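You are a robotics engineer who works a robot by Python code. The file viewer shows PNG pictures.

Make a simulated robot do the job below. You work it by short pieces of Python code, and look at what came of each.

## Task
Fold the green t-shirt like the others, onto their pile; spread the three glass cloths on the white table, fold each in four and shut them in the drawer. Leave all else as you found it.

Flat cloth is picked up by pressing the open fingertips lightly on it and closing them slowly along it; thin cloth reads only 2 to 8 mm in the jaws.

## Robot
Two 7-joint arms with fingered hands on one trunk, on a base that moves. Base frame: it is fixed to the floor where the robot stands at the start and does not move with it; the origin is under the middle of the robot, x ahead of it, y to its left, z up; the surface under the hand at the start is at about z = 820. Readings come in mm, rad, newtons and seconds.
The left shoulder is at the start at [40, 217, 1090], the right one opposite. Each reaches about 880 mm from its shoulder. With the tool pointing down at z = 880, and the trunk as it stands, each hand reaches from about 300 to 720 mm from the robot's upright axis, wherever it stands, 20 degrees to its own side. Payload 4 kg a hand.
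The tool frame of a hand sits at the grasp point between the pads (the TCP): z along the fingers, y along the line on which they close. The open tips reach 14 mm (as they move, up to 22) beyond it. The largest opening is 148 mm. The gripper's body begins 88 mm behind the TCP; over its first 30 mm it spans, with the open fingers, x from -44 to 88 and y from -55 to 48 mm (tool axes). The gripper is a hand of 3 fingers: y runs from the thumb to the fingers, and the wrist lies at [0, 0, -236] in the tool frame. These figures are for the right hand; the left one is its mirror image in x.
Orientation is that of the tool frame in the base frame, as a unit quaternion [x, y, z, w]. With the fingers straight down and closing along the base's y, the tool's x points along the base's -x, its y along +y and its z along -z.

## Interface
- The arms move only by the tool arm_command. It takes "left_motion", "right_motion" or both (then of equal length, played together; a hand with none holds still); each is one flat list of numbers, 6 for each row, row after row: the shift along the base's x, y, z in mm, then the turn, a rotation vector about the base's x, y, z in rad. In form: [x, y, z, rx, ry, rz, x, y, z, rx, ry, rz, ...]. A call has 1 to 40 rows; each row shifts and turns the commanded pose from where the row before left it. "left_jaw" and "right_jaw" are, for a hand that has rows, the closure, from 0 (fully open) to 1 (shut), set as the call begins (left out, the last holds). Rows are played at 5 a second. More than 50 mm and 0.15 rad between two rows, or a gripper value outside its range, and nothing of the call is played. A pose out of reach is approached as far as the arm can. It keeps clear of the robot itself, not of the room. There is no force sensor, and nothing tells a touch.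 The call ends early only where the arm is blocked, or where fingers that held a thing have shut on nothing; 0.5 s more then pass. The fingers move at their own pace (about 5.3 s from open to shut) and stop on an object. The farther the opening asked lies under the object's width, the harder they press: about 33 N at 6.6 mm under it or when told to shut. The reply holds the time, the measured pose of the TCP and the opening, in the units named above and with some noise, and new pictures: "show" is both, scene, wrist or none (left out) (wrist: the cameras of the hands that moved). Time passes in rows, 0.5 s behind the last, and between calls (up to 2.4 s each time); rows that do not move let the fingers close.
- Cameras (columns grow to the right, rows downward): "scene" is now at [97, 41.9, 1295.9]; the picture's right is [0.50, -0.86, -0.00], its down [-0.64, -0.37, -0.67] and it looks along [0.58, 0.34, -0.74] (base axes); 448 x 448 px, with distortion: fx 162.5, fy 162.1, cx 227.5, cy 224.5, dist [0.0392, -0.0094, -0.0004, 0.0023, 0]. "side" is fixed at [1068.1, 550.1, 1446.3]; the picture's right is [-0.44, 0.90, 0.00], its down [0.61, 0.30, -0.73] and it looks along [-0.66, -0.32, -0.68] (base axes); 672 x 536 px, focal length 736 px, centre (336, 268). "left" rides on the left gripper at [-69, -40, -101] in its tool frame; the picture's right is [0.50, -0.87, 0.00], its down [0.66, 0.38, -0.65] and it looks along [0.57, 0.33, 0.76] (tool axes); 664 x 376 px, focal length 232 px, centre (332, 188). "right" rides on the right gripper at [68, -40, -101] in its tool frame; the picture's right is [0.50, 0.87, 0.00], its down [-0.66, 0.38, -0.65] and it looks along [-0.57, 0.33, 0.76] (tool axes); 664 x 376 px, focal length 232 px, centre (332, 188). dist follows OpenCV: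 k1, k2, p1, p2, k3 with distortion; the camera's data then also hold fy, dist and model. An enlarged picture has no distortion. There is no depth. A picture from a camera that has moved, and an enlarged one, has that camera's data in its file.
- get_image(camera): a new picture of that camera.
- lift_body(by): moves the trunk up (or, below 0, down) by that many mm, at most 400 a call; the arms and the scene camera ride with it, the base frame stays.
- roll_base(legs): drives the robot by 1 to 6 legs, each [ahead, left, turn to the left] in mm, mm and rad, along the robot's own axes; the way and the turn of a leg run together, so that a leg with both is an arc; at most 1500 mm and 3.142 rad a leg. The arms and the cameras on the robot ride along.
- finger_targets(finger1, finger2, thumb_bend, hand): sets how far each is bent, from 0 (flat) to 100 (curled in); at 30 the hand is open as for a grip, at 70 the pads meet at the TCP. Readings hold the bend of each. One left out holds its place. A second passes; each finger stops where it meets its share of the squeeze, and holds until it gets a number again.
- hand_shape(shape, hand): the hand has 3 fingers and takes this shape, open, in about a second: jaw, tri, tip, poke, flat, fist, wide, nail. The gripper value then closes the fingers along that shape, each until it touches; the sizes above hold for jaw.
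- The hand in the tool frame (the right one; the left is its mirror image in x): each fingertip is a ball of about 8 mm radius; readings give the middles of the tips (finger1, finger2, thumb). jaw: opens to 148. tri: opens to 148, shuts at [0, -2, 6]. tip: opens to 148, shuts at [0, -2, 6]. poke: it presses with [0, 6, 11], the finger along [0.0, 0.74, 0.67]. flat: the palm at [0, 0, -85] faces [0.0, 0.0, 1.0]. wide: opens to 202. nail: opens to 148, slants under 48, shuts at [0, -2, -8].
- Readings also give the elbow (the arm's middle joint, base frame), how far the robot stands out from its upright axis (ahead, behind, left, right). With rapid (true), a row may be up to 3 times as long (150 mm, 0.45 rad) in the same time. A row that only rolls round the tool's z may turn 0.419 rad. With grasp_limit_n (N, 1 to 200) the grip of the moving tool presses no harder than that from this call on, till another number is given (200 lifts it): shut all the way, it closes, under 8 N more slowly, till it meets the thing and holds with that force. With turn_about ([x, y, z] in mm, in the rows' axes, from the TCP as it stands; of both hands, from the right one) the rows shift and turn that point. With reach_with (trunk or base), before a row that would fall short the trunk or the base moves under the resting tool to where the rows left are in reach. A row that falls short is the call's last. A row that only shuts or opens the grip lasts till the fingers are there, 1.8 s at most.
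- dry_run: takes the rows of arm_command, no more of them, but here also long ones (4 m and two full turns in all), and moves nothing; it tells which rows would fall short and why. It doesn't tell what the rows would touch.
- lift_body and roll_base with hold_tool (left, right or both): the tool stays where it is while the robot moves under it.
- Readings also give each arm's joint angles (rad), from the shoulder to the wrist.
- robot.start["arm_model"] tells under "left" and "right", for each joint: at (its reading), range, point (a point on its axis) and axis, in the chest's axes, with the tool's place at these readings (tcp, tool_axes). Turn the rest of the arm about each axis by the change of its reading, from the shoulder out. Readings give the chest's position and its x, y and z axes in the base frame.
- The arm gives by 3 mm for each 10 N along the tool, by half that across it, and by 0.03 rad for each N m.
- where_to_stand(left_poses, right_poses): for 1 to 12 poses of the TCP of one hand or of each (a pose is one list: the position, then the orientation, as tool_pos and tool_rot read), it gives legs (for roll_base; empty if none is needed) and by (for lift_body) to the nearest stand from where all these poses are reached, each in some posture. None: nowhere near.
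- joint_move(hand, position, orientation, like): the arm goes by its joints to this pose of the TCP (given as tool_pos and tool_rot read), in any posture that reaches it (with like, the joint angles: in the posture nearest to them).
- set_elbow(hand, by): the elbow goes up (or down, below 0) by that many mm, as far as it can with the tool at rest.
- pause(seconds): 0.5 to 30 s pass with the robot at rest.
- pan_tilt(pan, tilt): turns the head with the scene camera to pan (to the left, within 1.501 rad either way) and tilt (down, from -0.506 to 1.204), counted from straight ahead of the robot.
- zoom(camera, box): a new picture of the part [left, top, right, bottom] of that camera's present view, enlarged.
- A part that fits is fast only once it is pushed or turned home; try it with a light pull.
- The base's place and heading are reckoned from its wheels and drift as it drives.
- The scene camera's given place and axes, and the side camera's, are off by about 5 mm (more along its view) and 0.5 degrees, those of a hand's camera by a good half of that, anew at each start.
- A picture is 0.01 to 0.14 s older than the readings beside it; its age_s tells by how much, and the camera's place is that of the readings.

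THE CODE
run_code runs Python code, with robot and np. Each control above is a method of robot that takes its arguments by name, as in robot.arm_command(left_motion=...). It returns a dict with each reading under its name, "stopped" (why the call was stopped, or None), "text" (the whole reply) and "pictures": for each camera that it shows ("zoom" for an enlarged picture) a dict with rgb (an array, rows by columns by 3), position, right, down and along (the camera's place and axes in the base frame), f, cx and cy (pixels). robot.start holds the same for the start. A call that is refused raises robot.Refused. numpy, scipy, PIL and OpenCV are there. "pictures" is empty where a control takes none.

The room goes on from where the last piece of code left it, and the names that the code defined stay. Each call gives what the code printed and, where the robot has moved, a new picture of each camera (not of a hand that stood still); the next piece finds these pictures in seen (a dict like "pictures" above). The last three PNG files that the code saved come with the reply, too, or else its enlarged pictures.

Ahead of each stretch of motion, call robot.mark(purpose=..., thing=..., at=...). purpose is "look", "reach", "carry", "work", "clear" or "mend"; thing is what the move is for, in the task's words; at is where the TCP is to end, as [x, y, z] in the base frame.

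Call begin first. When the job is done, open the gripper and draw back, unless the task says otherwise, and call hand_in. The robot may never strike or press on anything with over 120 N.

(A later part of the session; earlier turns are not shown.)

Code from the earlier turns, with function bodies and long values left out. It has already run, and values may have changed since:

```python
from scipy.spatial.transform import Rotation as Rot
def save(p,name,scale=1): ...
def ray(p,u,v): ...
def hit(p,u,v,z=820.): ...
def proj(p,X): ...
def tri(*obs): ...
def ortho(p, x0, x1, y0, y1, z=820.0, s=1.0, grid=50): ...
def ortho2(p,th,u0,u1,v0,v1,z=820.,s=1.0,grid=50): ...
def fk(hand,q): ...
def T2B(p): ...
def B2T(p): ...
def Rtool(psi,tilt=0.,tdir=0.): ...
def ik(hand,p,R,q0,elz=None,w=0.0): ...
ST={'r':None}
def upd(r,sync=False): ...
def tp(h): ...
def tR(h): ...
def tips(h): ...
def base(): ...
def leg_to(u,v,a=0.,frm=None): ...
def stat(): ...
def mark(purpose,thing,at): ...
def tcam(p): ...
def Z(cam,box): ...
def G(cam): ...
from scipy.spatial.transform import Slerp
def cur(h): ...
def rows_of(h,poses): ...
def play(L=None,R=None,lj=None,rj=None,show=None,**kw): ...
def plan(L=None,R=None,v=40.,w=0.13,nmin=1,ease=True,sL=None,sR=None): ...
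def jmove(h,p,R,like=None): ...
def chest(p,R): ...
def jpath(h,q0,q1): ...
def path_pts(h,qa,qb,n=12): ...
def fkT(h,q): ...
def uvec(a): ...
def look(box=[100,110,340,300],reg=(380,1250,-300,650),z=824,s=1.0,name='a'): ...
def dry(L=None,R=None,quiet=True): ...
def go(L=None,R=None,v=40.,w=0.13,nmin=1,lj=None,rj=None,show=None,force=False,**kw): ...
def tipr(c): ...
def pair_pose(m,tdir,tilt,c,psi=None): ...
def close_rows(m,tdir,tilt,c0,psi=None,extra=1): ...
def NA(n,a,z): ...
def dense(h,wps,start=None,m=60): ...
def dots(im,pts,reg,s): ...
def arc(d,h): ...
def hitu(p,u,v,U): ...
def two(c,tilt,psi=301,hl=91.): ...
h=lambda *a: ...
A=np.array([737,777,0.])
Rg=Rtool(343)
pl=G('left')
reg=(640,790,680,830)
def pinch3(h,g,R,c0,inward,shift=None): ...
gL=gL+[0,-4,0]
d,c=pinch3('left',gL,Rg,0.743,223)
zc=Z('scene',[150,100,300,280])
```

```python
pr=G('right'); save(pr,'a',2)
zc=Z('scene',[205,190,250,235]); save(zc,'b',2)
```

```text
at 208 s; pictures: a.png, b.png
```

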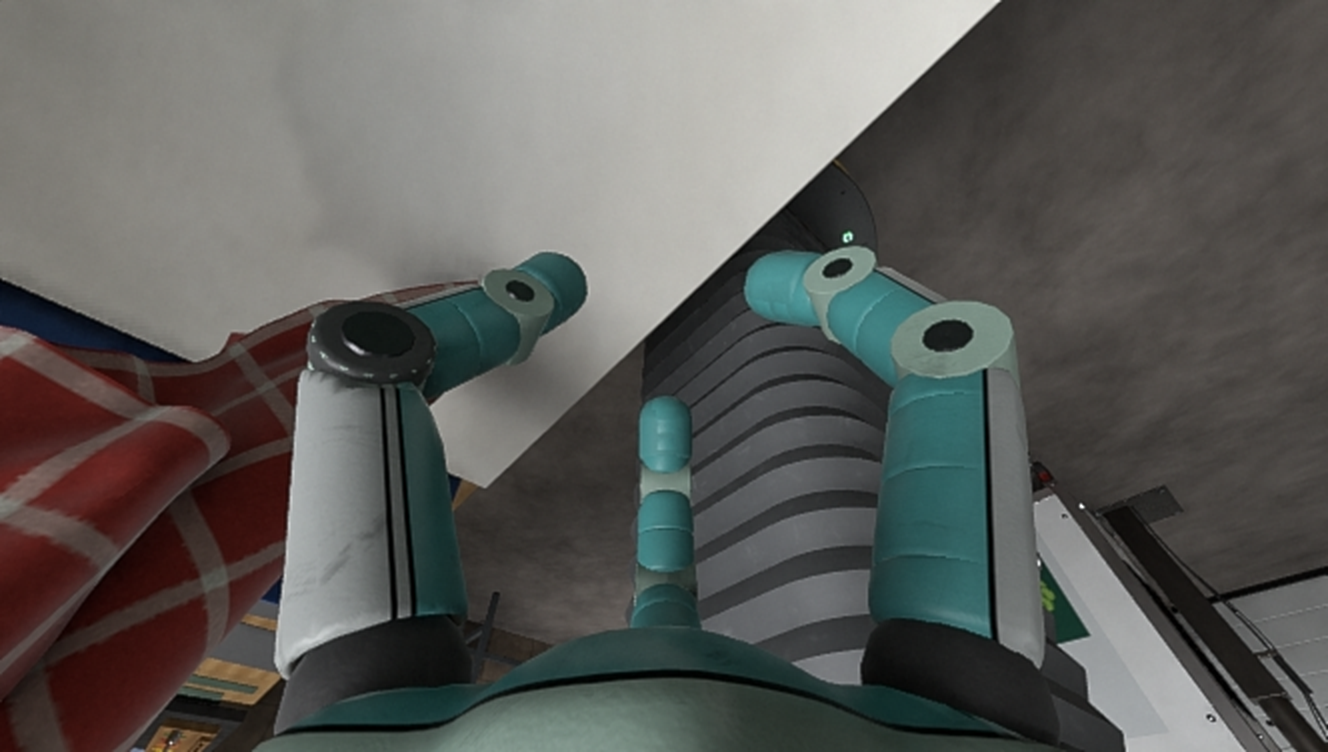

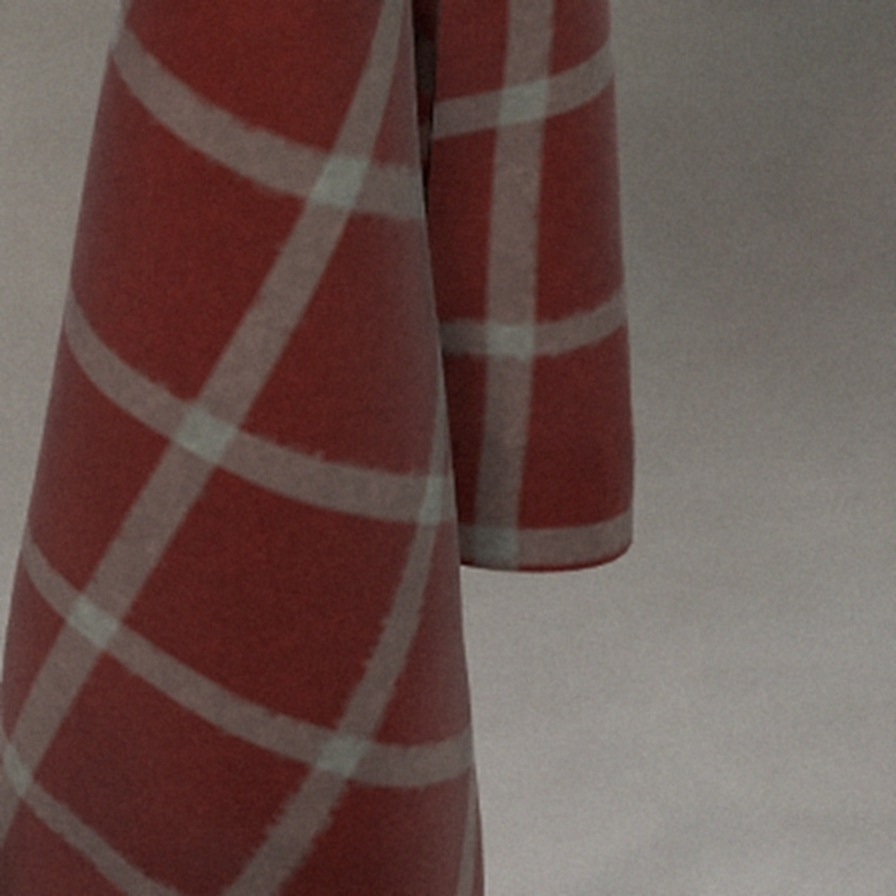

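```python
mark('carry','red glass cloth',[620,250,1300])
upd(robot.roll_base(legs=[leg_to(105,225,0)]),True); stat()
zs=Z('side',[270,0,570,300]); save(zs,'a',1.6)
zc=Z('scene',[170,130,270,280]); save(zc,'b',2)
```

```text
t 210.4 stopped None base [104.6  228.25  -0.  ] chest 1257.9
left tcp [ 617.86  254.86 1299.9 ] cmd [ 617.86  254.86 1299.9 ] open 0.0 bend [71.0, 68.0, 70.0] q [2.143, 0.475, -1.543, 1.838, 2.131, -1.578, 1.038]
right tcp [ 518.37   24.15 1061.6 ] cmd [ 518.37   24.15 1061.6 ] open 51.7 bend [56.0, 56.0, 56.0] q [1.618, 0.829, -1.487, 2.128, -2.164, 2.025, 0.445]
at 211 s; pictures: scene, right, left, side, a.png, b.png
```

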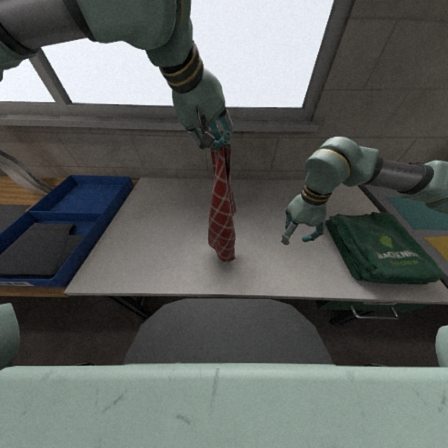

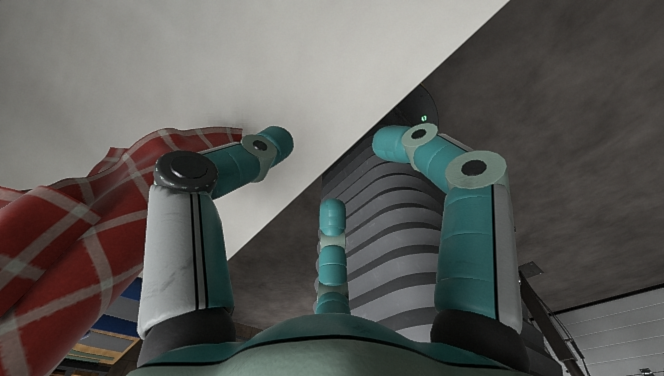

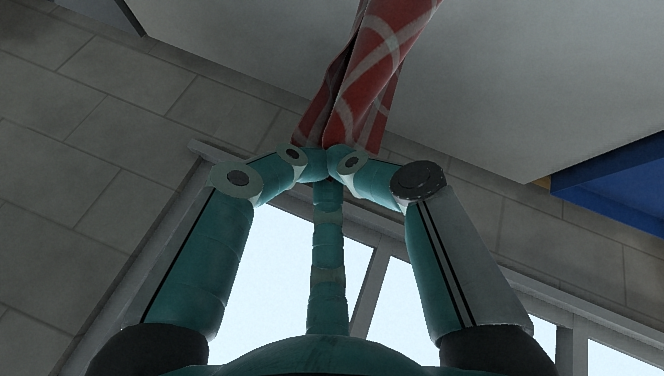

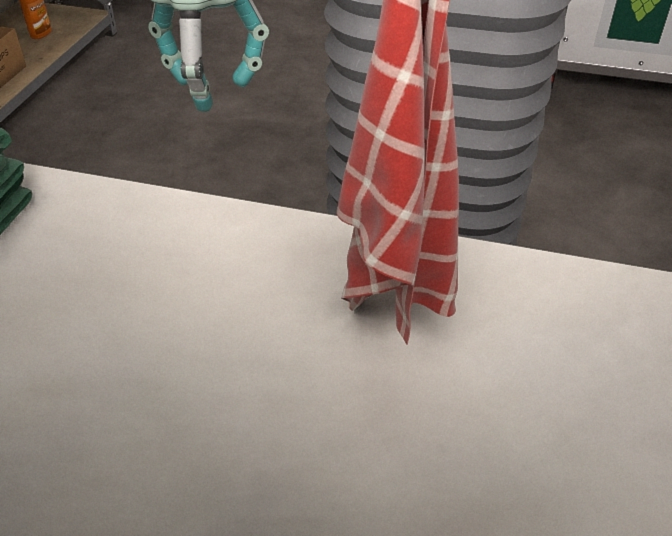

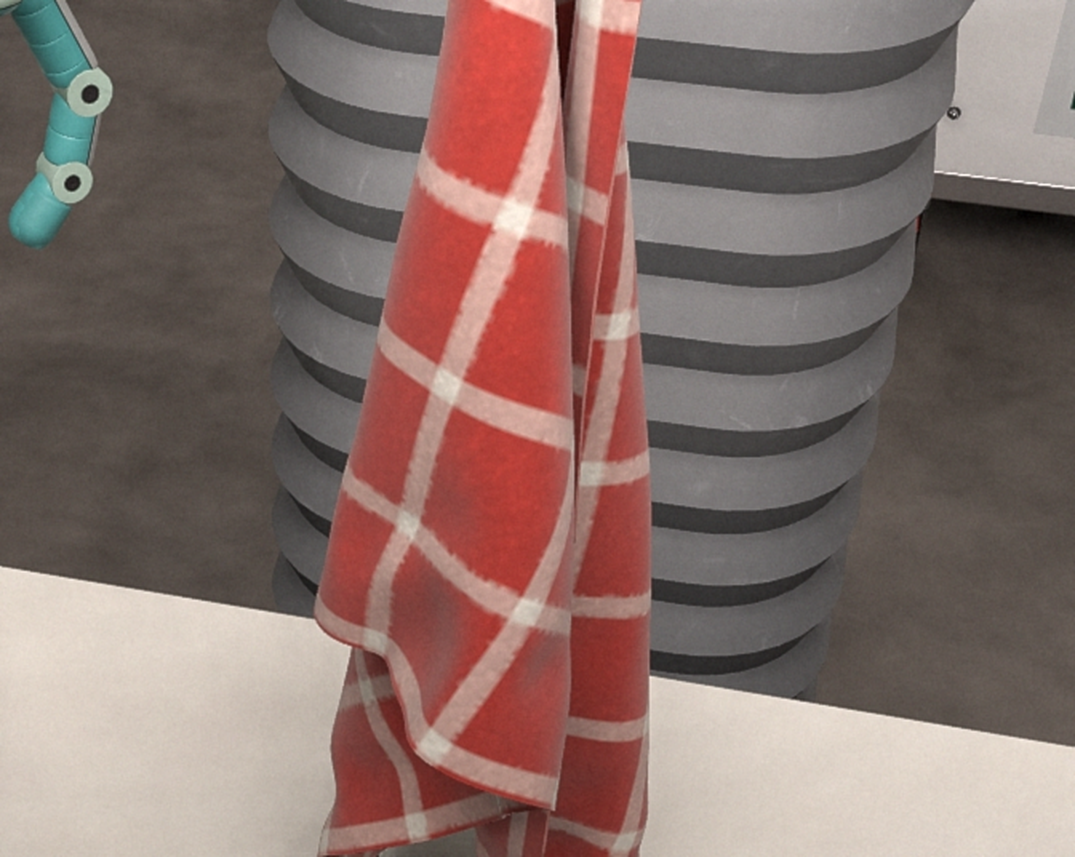

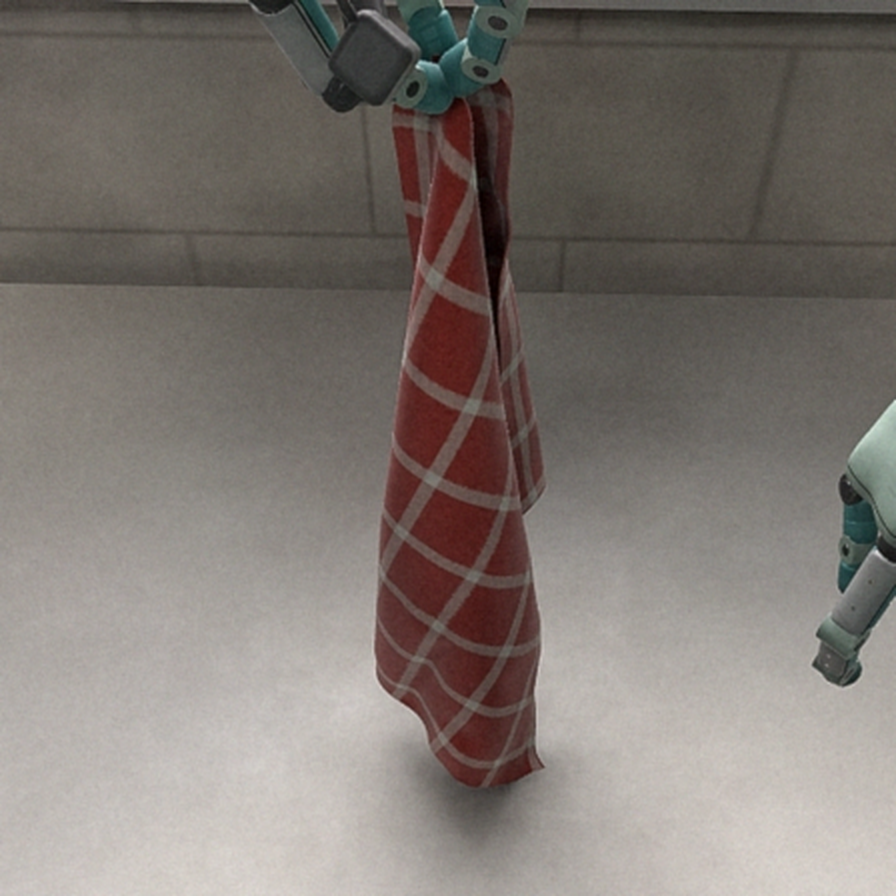

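```python
zs=Z('side',[320,200,490,360]); save(zs,'a',1.6)
zc=Z('scene',[195,200,265,270]); save(zc,'b',2)
pr=G('right'); save(Z('right',[0,90,300,300]),'c',1.6)
ps=G('side'); print(proj(ps,tips('right'))[0])
```

```text
[[187.5   81.38]
 [241.99  83.55]
 [205.28 108.41]]
at 215 s; pictures: a.png, b.png, c.png
```

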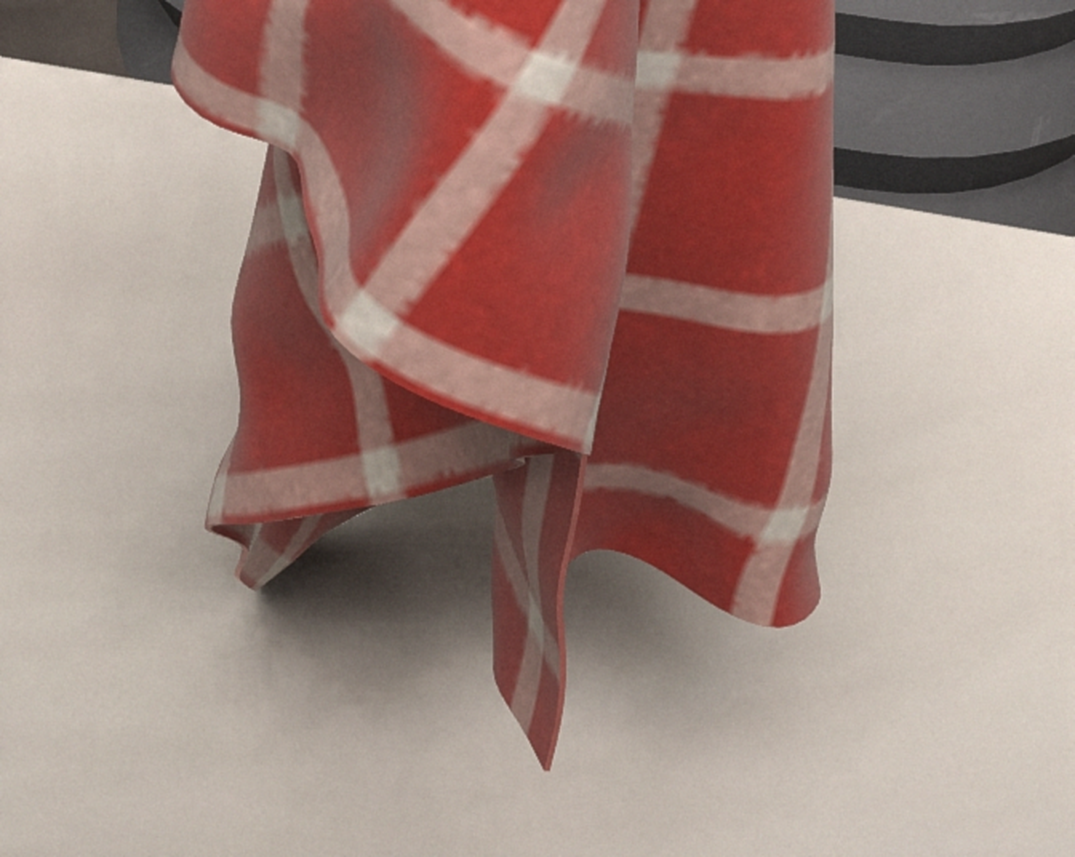

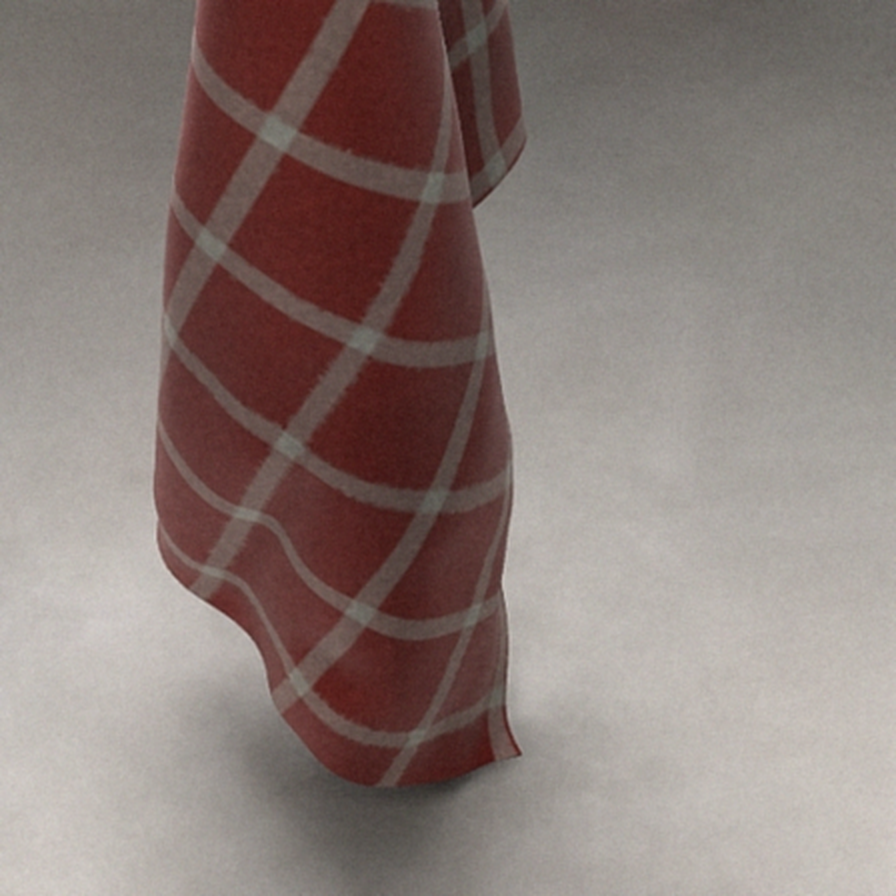

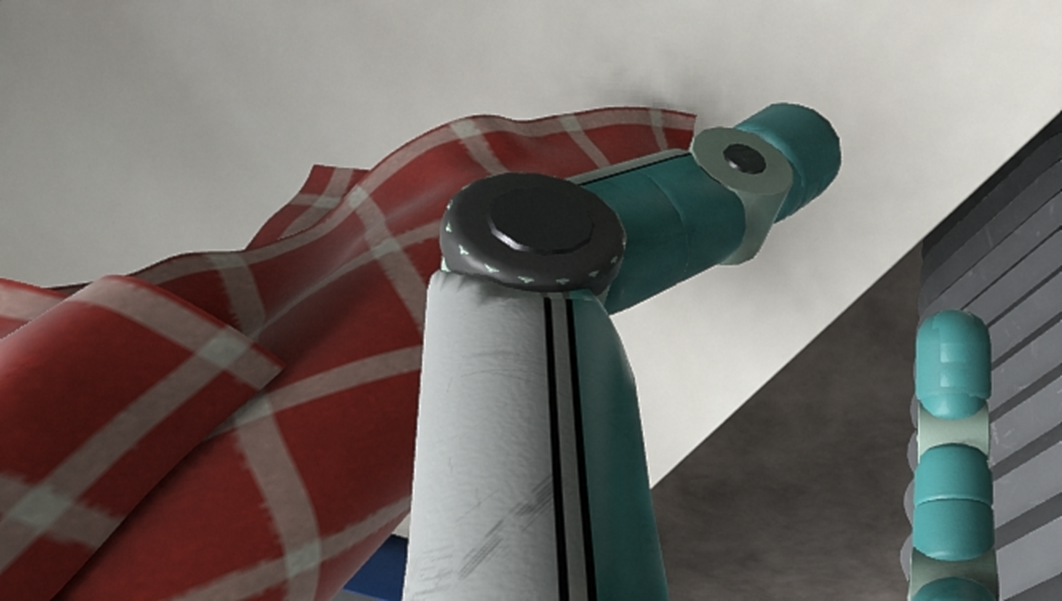

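```python
zr=Z('right',[0,90,300,300])
k=lambda *a:[x/1.6 for x in a]
print('xB',tri((zc,*h(497,166)),(zr,*k(222,350))))
print('xB2',tri((zc,*h(474,42)),(zr,*k(35,515))))
print('C',tri((zc,*h(522,755)),(zr,*k(695,117))))
print('D',tri((zs,*k(548,770)),(zr,*k(315,165))))
print('fold',tri((zc,*h(525,145)),(zr,*k(104,277))),tri((zs,*k(175,80)),(zr,*k(104,277))))
o,d=ray(zr,*k(283,368)); print([o+d*t for t in (230,250,270,290)])
o,d=ray(zr,*k(265,400)); print([o+d*t for t in (230,250,270,290)])
```

```text
xB (array([ 640.31,  203.89, 1031.98]), [1.6, 1.6])
xB2 (array([ 641.78,  211.8 , 1080.2 ]), [0.4, 0.4])
C (array([567.83, 190.6 , 816.67]), [1.3, 1.3])
D (array([684.44, 269.25, 904.46]), [5.1, 5.1])
fold (array([ 665.09,  195.26, 1024.39]), [4.3, 4.3]) (array([ 663.5 ,  194.44, 1032.31]), [4.8, 4.8])
[array([ 614.78,  158.14, 1054.36]), array([ 618.71,  175.37, 1045.  ]), array([ 622.65,  192.6 , 1035.64]), array([ 626.58,  209.84, 1026.28])]
[array([ 613.54,  161.98, 1061.2 ]), array([ 617.37,  179.54, 1052.43]), array([ 621.2 ,  197.11, 1043.67]), array([ 625.03,  214.67, 1034.9 ])]
at 217 s; pictures: 289_zoom.png
```

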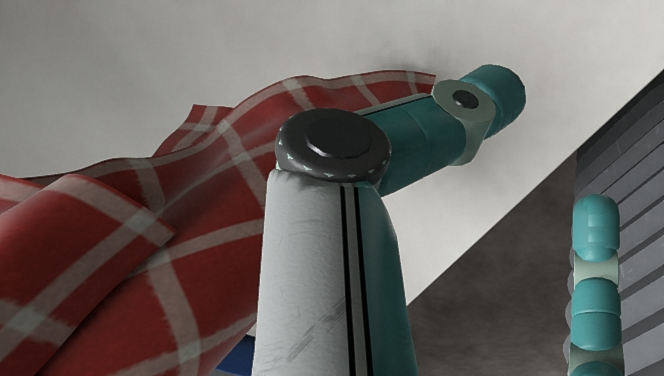

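```python
mark('reach','red glass cloth (second corner)',[587,196,960])
Rpre=Rtool(212,62,60); zt=Rpre[:,2]
pre=np.array([587,196,965.])-135*zt
a,b=plan(L=[([618,255,1345],Rtool(290,32,-30)),([618,255,1350],Rtool(185,28,-30))],R=[(pre,Rpre)],v=30,w=0.10)
if dry(a,b):
    play(a,b,rj=0.62); upd(robot.pause(seconds=1.5)); stat()
    zc=Z('scene',[170,140,300,290]); save(zc,'a',2); pr=G('right'); save(pr,'b',2)
```

```text
t 225.4 stopped None base [104.59 228.15  -0.01] chest 1257.5
left tcp [ 617.52  252.18 1350.4 ] cmd [ 618.  255. 1350.] open 0.0 bend [72.0, 67.0, 70.0] q [1.967, 0.328, -1.115, 1.583, 2.412, -2.241, -0.935]
right tcp [ 528.12   88.29 1027.1 ] cmd [ 527.4    92.77 1028.38] open 55.4 bend [55.0, 55.0, 55.0] q [0.824, 1.213, -1.154, 2.332, -2.14, 0.518, 0.414]
at 226 s; pictures: scene, right, left, side, a.png, b.png
```

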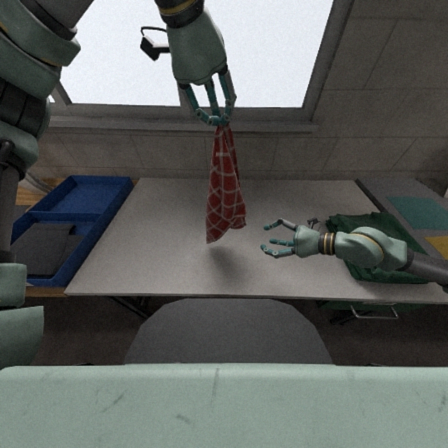

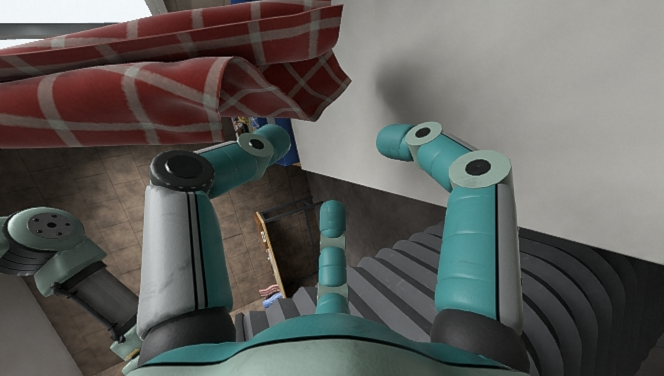

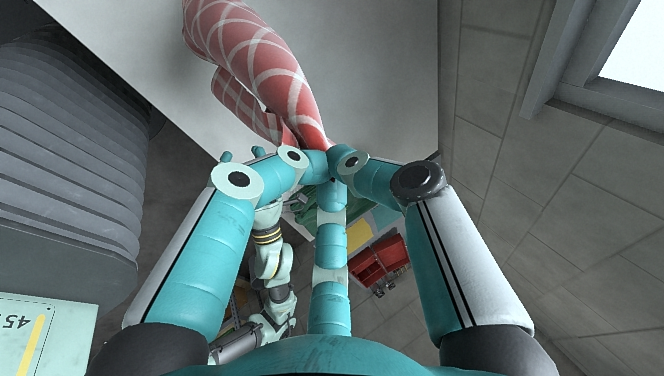

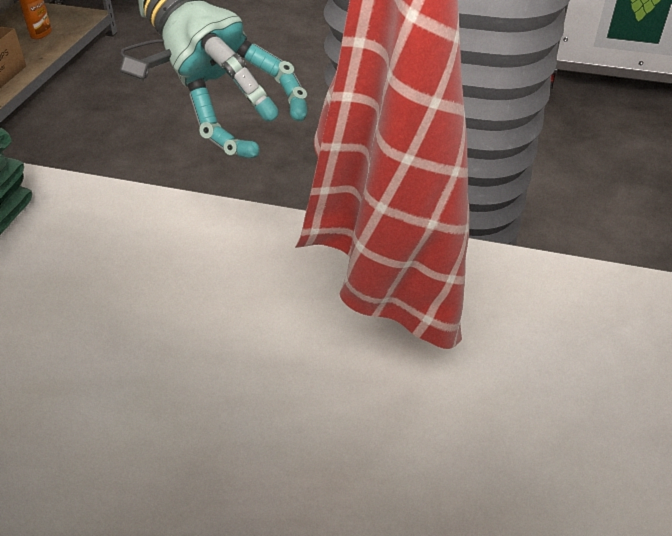

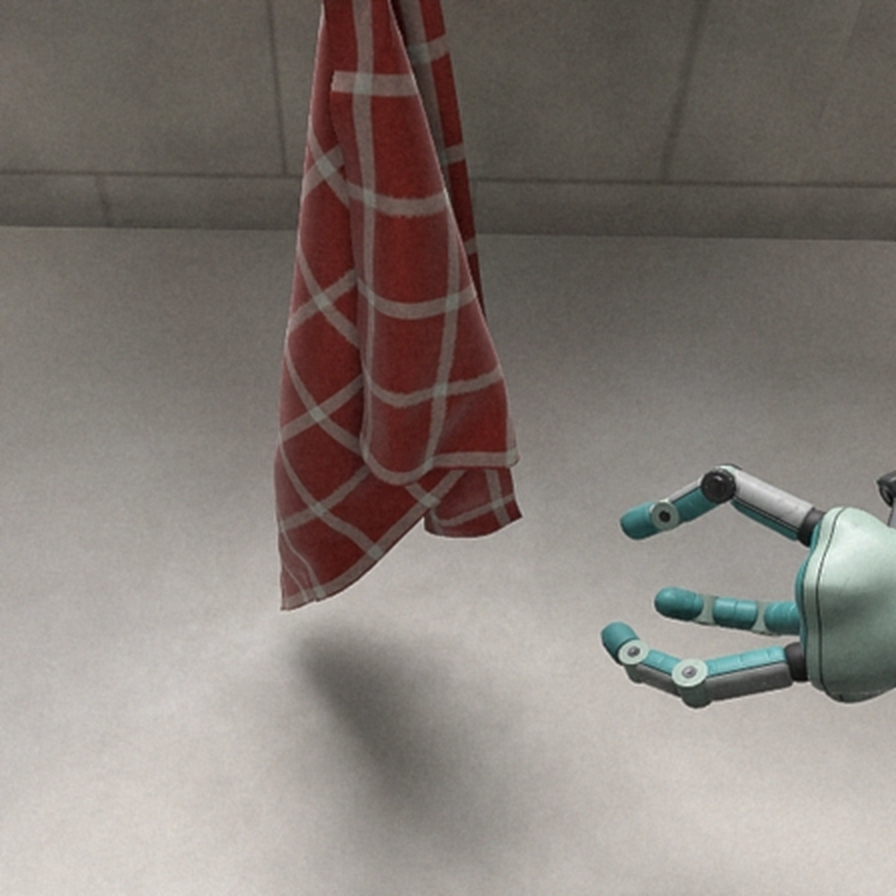

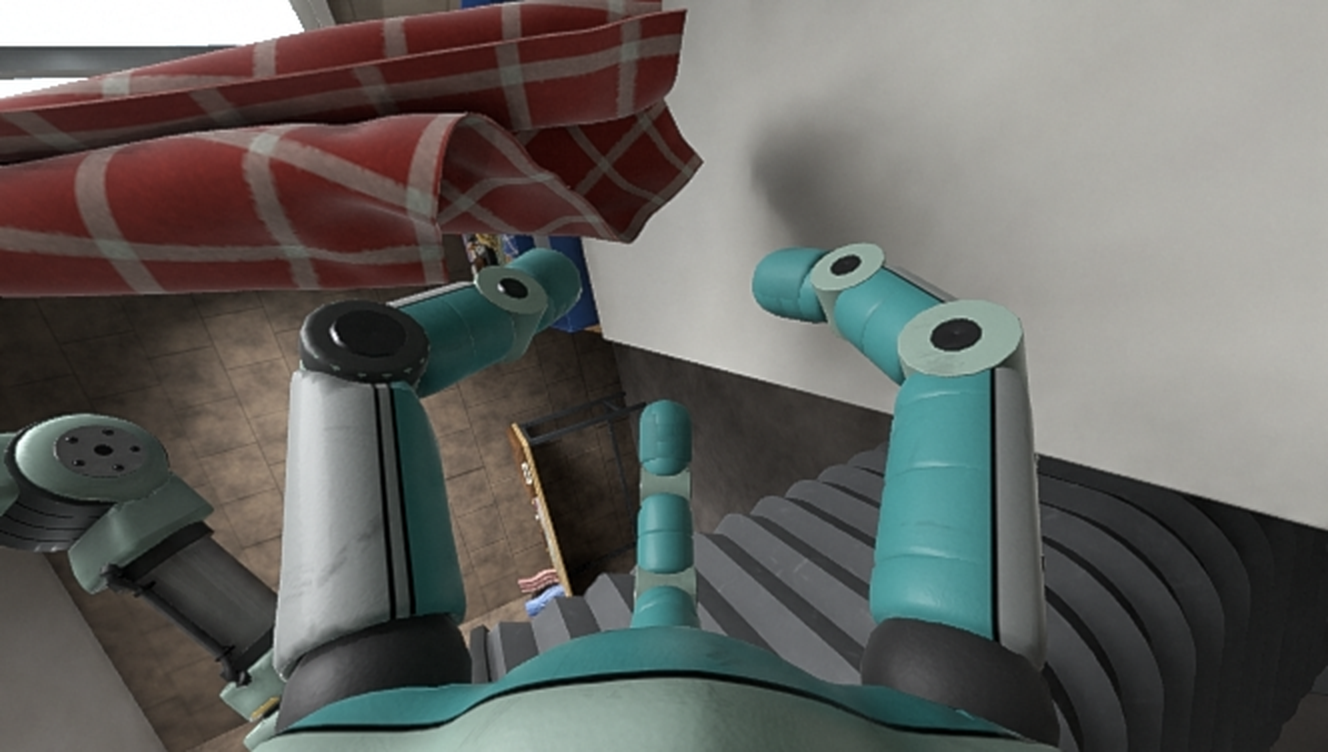

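```python
zc=Z('scene',[225,205,260,240]); zr=Z('right',[250,0,370,70]); ps=G('side'); zs=Z('side',[280,170,380,270])
save(zc,'a',1.6); save(zr,'b',1.3); save(zs,'c',1.2)
print(proj(ps,tips('right'))[0])
```

```text
[[251.86 154.94]
 [297.65 119.97]
 [268.97 119.36]]
at 227 s; pictures: a.png, b.png, c.png
```

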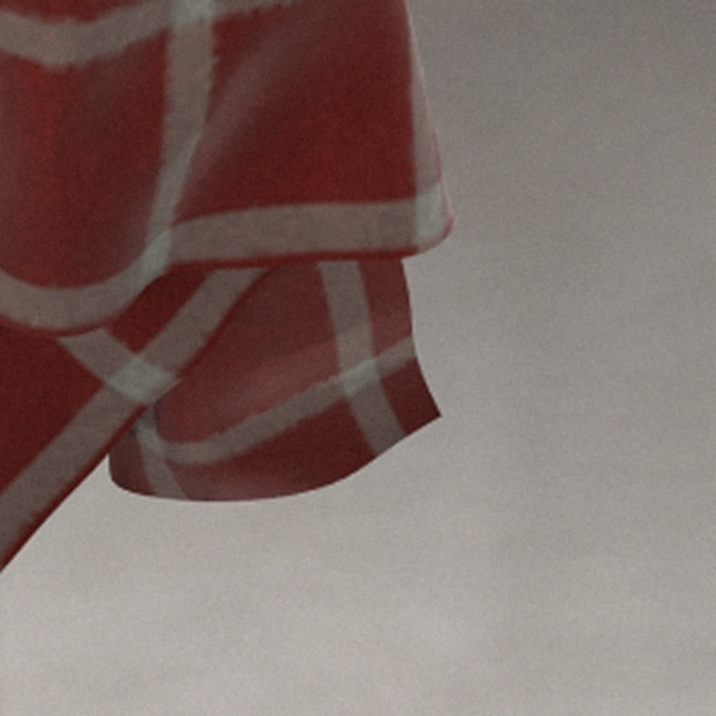

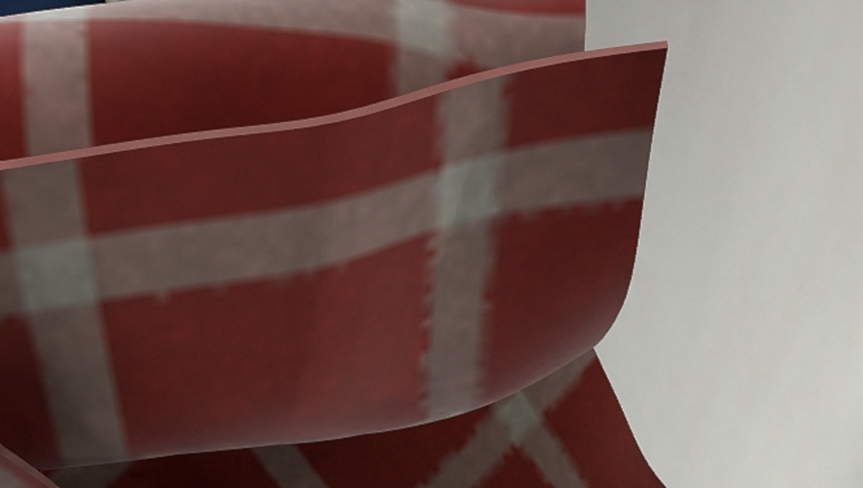

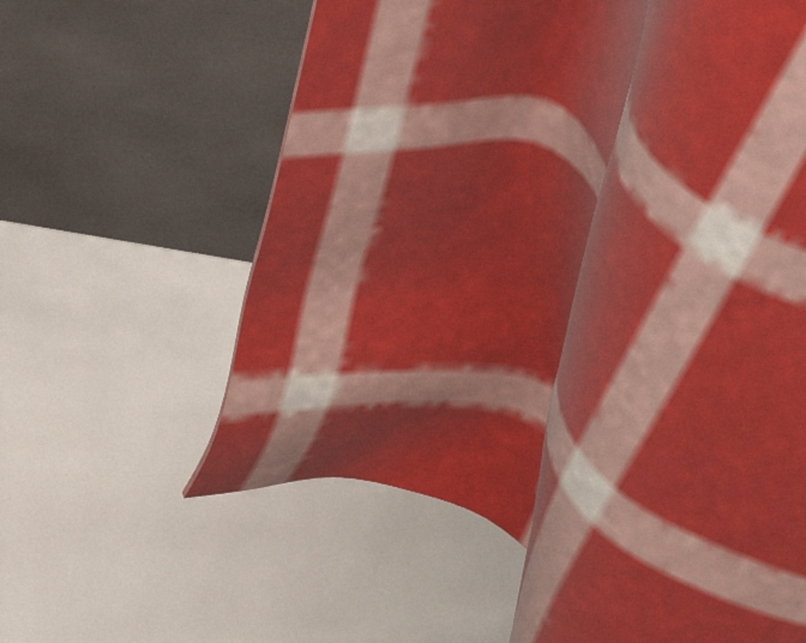

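```python
sc=lambda s,*a:[x/s for x in a]
D,e=tri((zc,*sc(1.6,440,415)),(zr,*sc(1.3,667,45))); print('D',D,e, tri((zs,*sc(1.2,184,495)),(zr,*sc(1.3,667,45))))
X1,e=tri((zc,*sc(1.6,358,376)),(zr,*sc(1.3,468,188))); print('X1',X1,e, tri((zs,*sc(1.2,311,393)),(zr,*sc(1.3,468,188))))
print('X2',tri((zs,*sc(1.2,374,129)),(zr,*sc(1.3,55,280))))
print('inner',tri((zc,*sc(1.6,112,480)),(zr,*sc(1.3,595,345))))
print('B fold',hitu(zc,*sc(1.6,452,225),580))
```

```text
D [642.74 149.65 960.1 ] [0.0, 0.0] (array([638.46, 146.77, 964.49]), [2.9, 2.9])
X1 [636.54 167.72 978.96] [0.0, 0.0] (array([632.37, 165.42, 983.03]), [3.6, 3.6])
X2 (array([ 628.39,  175.15, 1030.99]), [3.7, 3.7])
inner (array([637.22, 214.76, 941.45]), [3.4, 3.4])
B fold [ 580.    162.98 1079.51]
at 227 s; pictures: none, as the robot has not moved
```

```python
Rg=Rtool(240,70,90); zt=Rg[:,2]; g=X1+[1,2,0]-6*zt
mark('reach','red glass cloth (second corner)',g)
a,b=plan(R=[(g-75*zt,Rg),(g,Rg)],v=28)
if dry(a,b):
    play(a,b,rj=0.68); stat(); print(tips('right'))
    save(Z('scene',[205,190,285,270]),'a',1.8)
```

```text
t 229.8 stopped None base [104.59 228.15  -0.01] chest 1258.7
left tcp [ 617.76  252.33 1350.2 ] cmd [ 618.  255. 1350.] open 0.0 bend [72.0, 67.0, 70.0] q [1.965, 0.328, -1.117, 1.588, 2.412, -2.239, -0.932]
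right tcp [637.98 160.47 979.7 ] cmd [637.54 164.08 981.01] open 48.3 bend [58.0, 57.0, 57.0] q [0.939, 0.682, -1.112, 1.395, -1.166, 1.147, -1.196]
[[ 654.05  157.06  952.86]
 [ 606.26  163.9   977.61]
 [ 653.77  175.22 1003.85]]
at 230 s; pictures: scene, right, side, a.png
```

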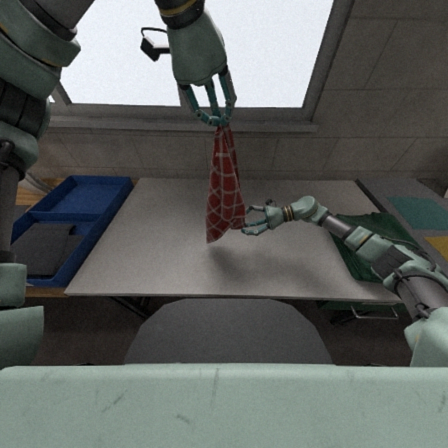

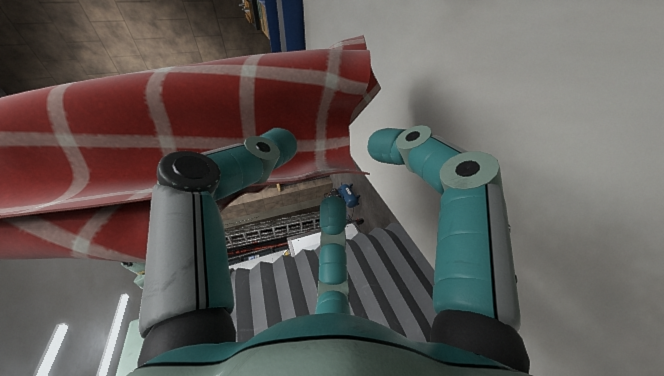

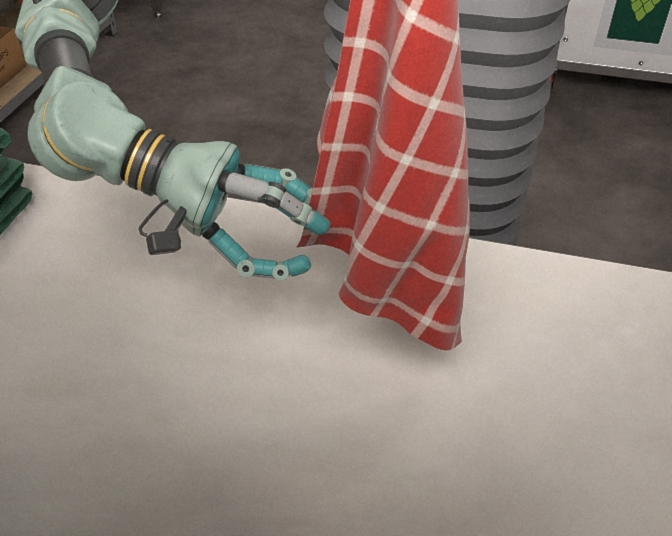

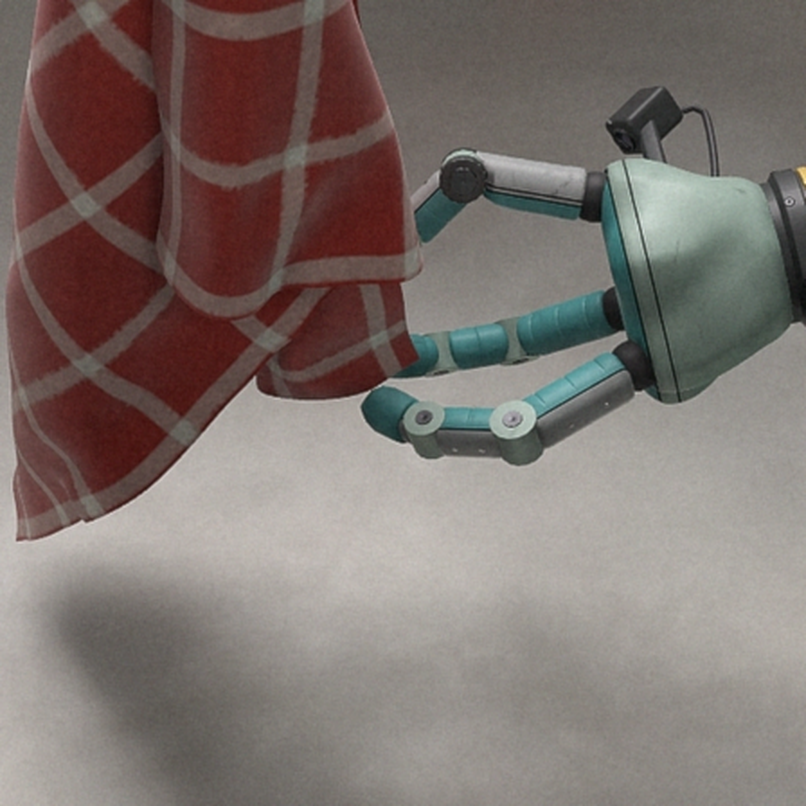

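```python
upd(ST['r'],True)
p,R_=cur('right')
mark('work','red glass cloth (pinch)',p+4*zt)
play(None,[(p+4*zt,R_)]*10,rj=1); stat()
pL=cur('left')[0]; pR=cur('right')[0]; c0=(pL+pR)/2; hv=(pL-pR)/2; print(c0,hv,2*np.linalg.norm(hv))
c1=np.array([725,228,1185.]); e0=np.arctan2(hv[2],hv[1])
Lw=[];Rw=[]
RL0=cur('left')[1]; RR0=cur('right')[1]
sl=Slerp([0,1],Rot.from_matrix([RL0,Rtool(100,32,0)])); sr=Slerp([0,1],Rot.from_matrix([RR0,Rtool(240,32,0)]))
for s in np.linspace(0,1,7)[1:]:
    c=c0+(c1-c0)*s+[0,0,25*np.sin(np.pi*s)]; e=e0*(1-s); hl=188-8*min(1,3*s)
    d=np.array([hv[0]*(1-s),hl*np.cos(e),hl*np.sin(e)])
    Lw.append((c+d,sl(s).as_matrix())); Rw.append((c-d,sr(s).as_matrix()))
a,b=plan(L=Lw,R=Rw,v=30,w=0.12)
mark('work','red glass cloth (spread)',c1+[0,180,0])
if dry(a,b):
    play(a,b); stat(); save(Z('scene',[120,110,340,280]),'a',2)
```

```text
t 232.4 stopped None base [104.59 228.15  -0.01] chest 1258.7
left tcp [ 617.78  252.43 1350.1 ] cmd [ 617.76  252.33 1350.2 ] open 0.0 bend [72.0, 67.0, 70.0] q [1.965, 0.328, -1.117, 1.588, 2.41, -2.239, -0.934]
right tcp [638.49 164.45 978.8 ] cmd [637.98 164.23 978.33] open 0.0 bend [69.0, 67.0, 70.0] q [0.939, 0.674, -1.114, 1.395, -1.169, 1.14, -1.19]
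[ 627.87  208.28 1164.27] [-10.11  44.05 185.93] 382.6970579004945
t 236.8 stopped None base [104.59 228.15  -0.01] chest 1258.8
left tcp [ 725.66  407.36 1185.2 ] cmd [ 725.  408. 1185.] open 0.0 bend [72.0, 67.0, 70.0] q [1.401, 0.489, -0.853, 1.712, 1.915, -2.477, -2.691]
right tcp [ 725.58   48.61 1185.5 ] cmd [ 725.   48. 1185.] open 0.0 bend [79.0, 75.0, 97.0] q [1.923, 0.632, -1.682, 1.714, -2.267, 1.63, -0.421]
at 237 s; pictures: scene, right, left, side, a.png
```

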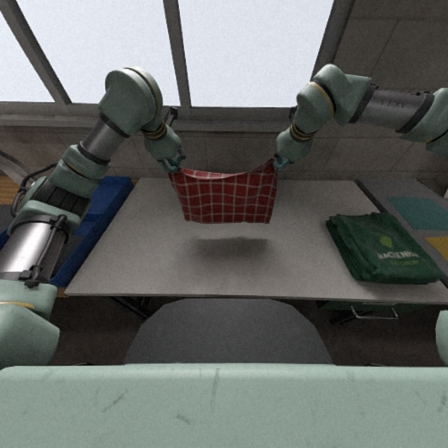

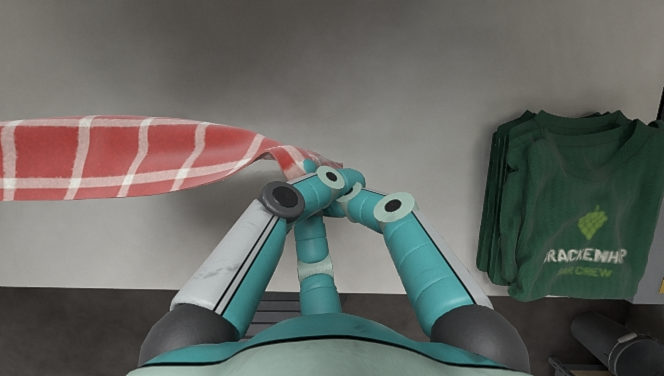

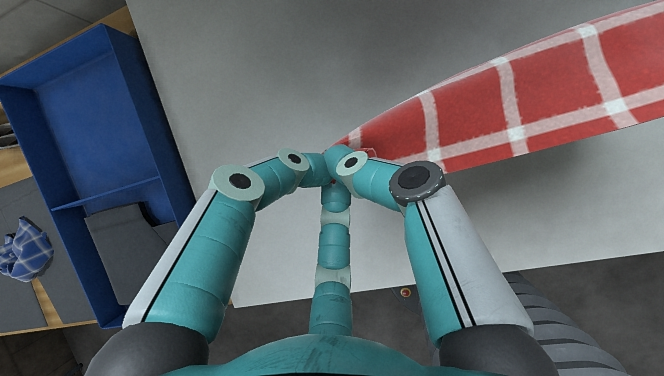

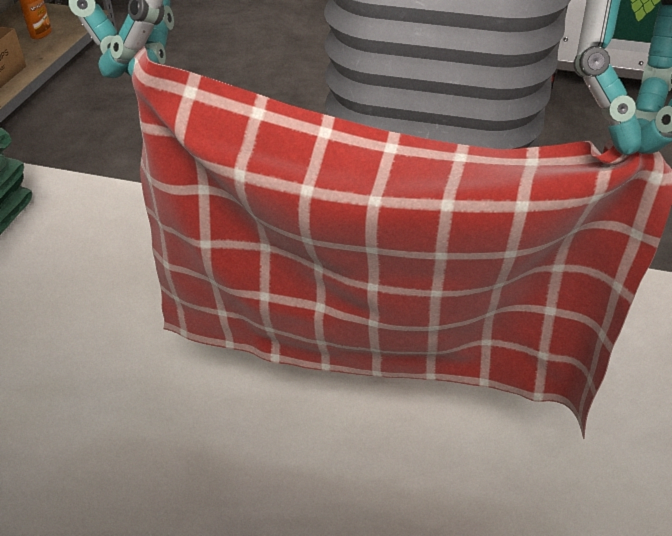

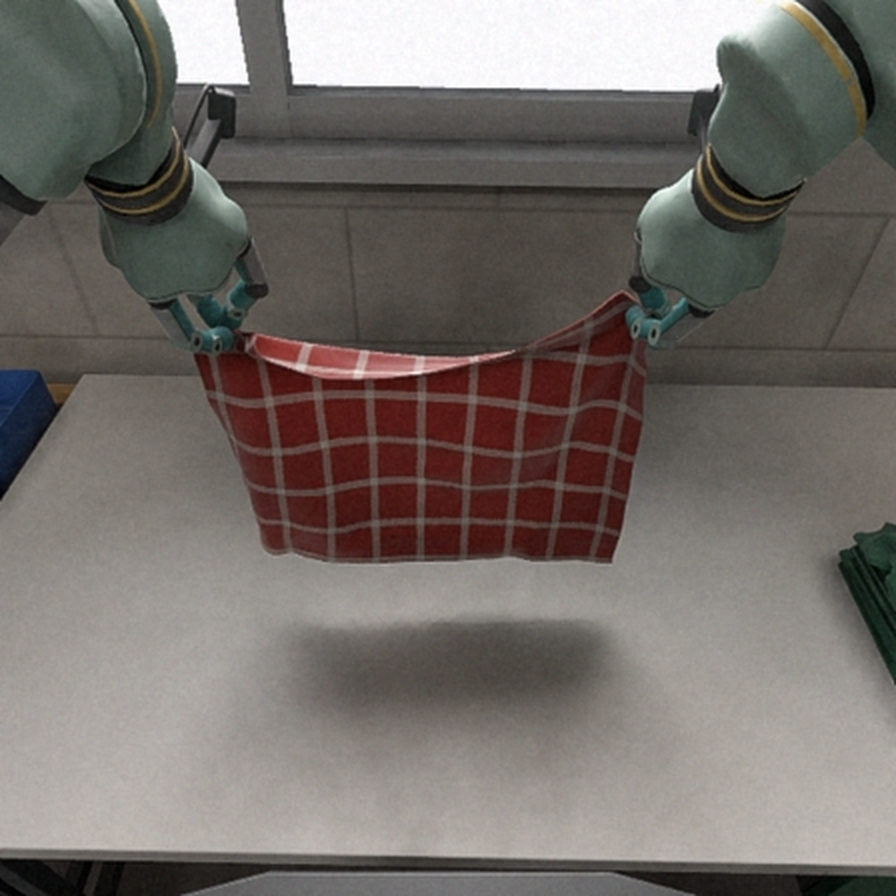

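```python
def both(c,hl,tilt,psiL,psiR):
    c=np.array(c,float); return (c+[0,hl,0],Rtool(psiL,tilt,0)),(c-[0,hl,0],Rtool(psiR,tilt,0))
W=[both([825,228,1165],182,34,105,240),both([810,228,1110],182,33,105,240),both([670,228,975],182,26,105,240),both([545,228,868],182,18,105,240),both([485,228,846],182,15,105,240)]
a,b=plan(L=[w[0] for w in W],R=[w[1] for w in W],v=28)
mark('work','red glass cloth (lay it flat)',W[-1][0][0])
if dry(a,b):
    play(a,b); stat(); print(tips('left'),tips('right')); save(Z('scene',[120,160,340,320]),'a',2)
```

```text
dry: left hand would fall short: row 3, 4, 5 (row 3: joint 7 at its end (1 is at the shoulder); short by 8.0 mm and 0.0 rad; another posture of the arm reaches the last pose; with reach_with the robot looks for a place from which the rows are in reach)
left
at 237 s; pictures: scene, side
```

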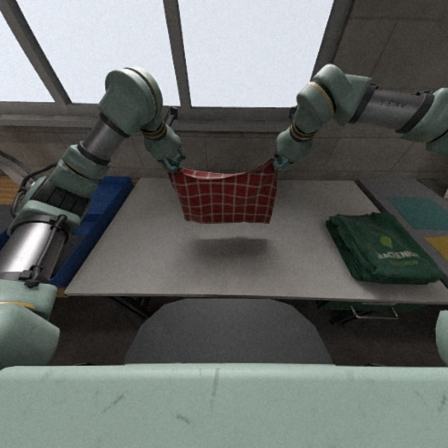

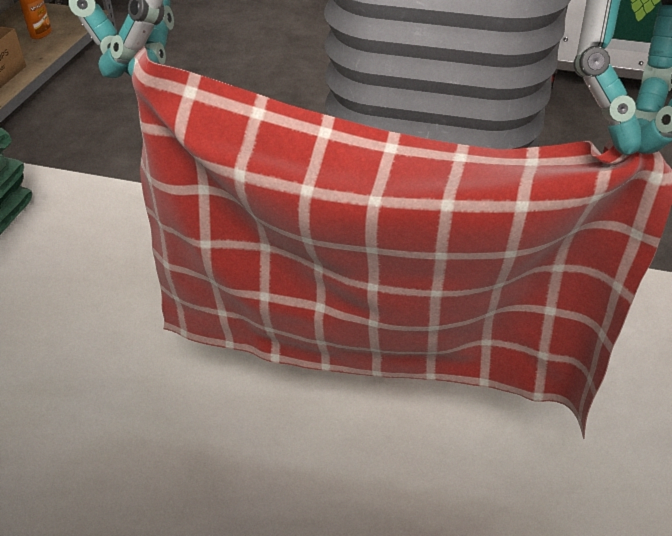

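```python
W=[both([825,228,1165],182,34,125,240),both([810,228,1110],182,33,125,240),both([670,228,975],182,26,110,240),both([545,228,870],182,18,95,240),both([485,228,848],182,15,90,240)]
a,b=plan(L=[w[0] for w in W],R=[w[1] for w in W],v=28)
if dry(a,b):
    play(a,b); stat(); print(tips('left'),tips('right')); save(Z('scene',[120,160,340,320]),'a',2)
```

```text
t 244.8 stopped None base [104.59 228.15  -0.01] chest 1257.9
left tcp [484.62 409.77 848.9 ] cmd [485. 410. 848.] open 0.0 bend [73.0, 67.0, 70.0] q [0.515, 0.672, -0.944, 2.279, 1.431, -2.276, -2.74]
right tcp [485.19  46.7  848.4 ] cmd [485.  46. 848.] open 0.0 bend [86.0, 82.0, 98.0] q [1.295, 0.752, -1.957, 2.278, -2.857, 1.569, 0.209]
[[485.67 415.78 846.2 ]
 [474.75 413.24 837.8 ]
 [486.55 406.69 842.78]] [[457.22  59.96 855.55]
 [498.31  62.52 861.52]
 [474.38  30.68 852.07]]
at 245 s; pictures: scene, right, left, side, a.png
```

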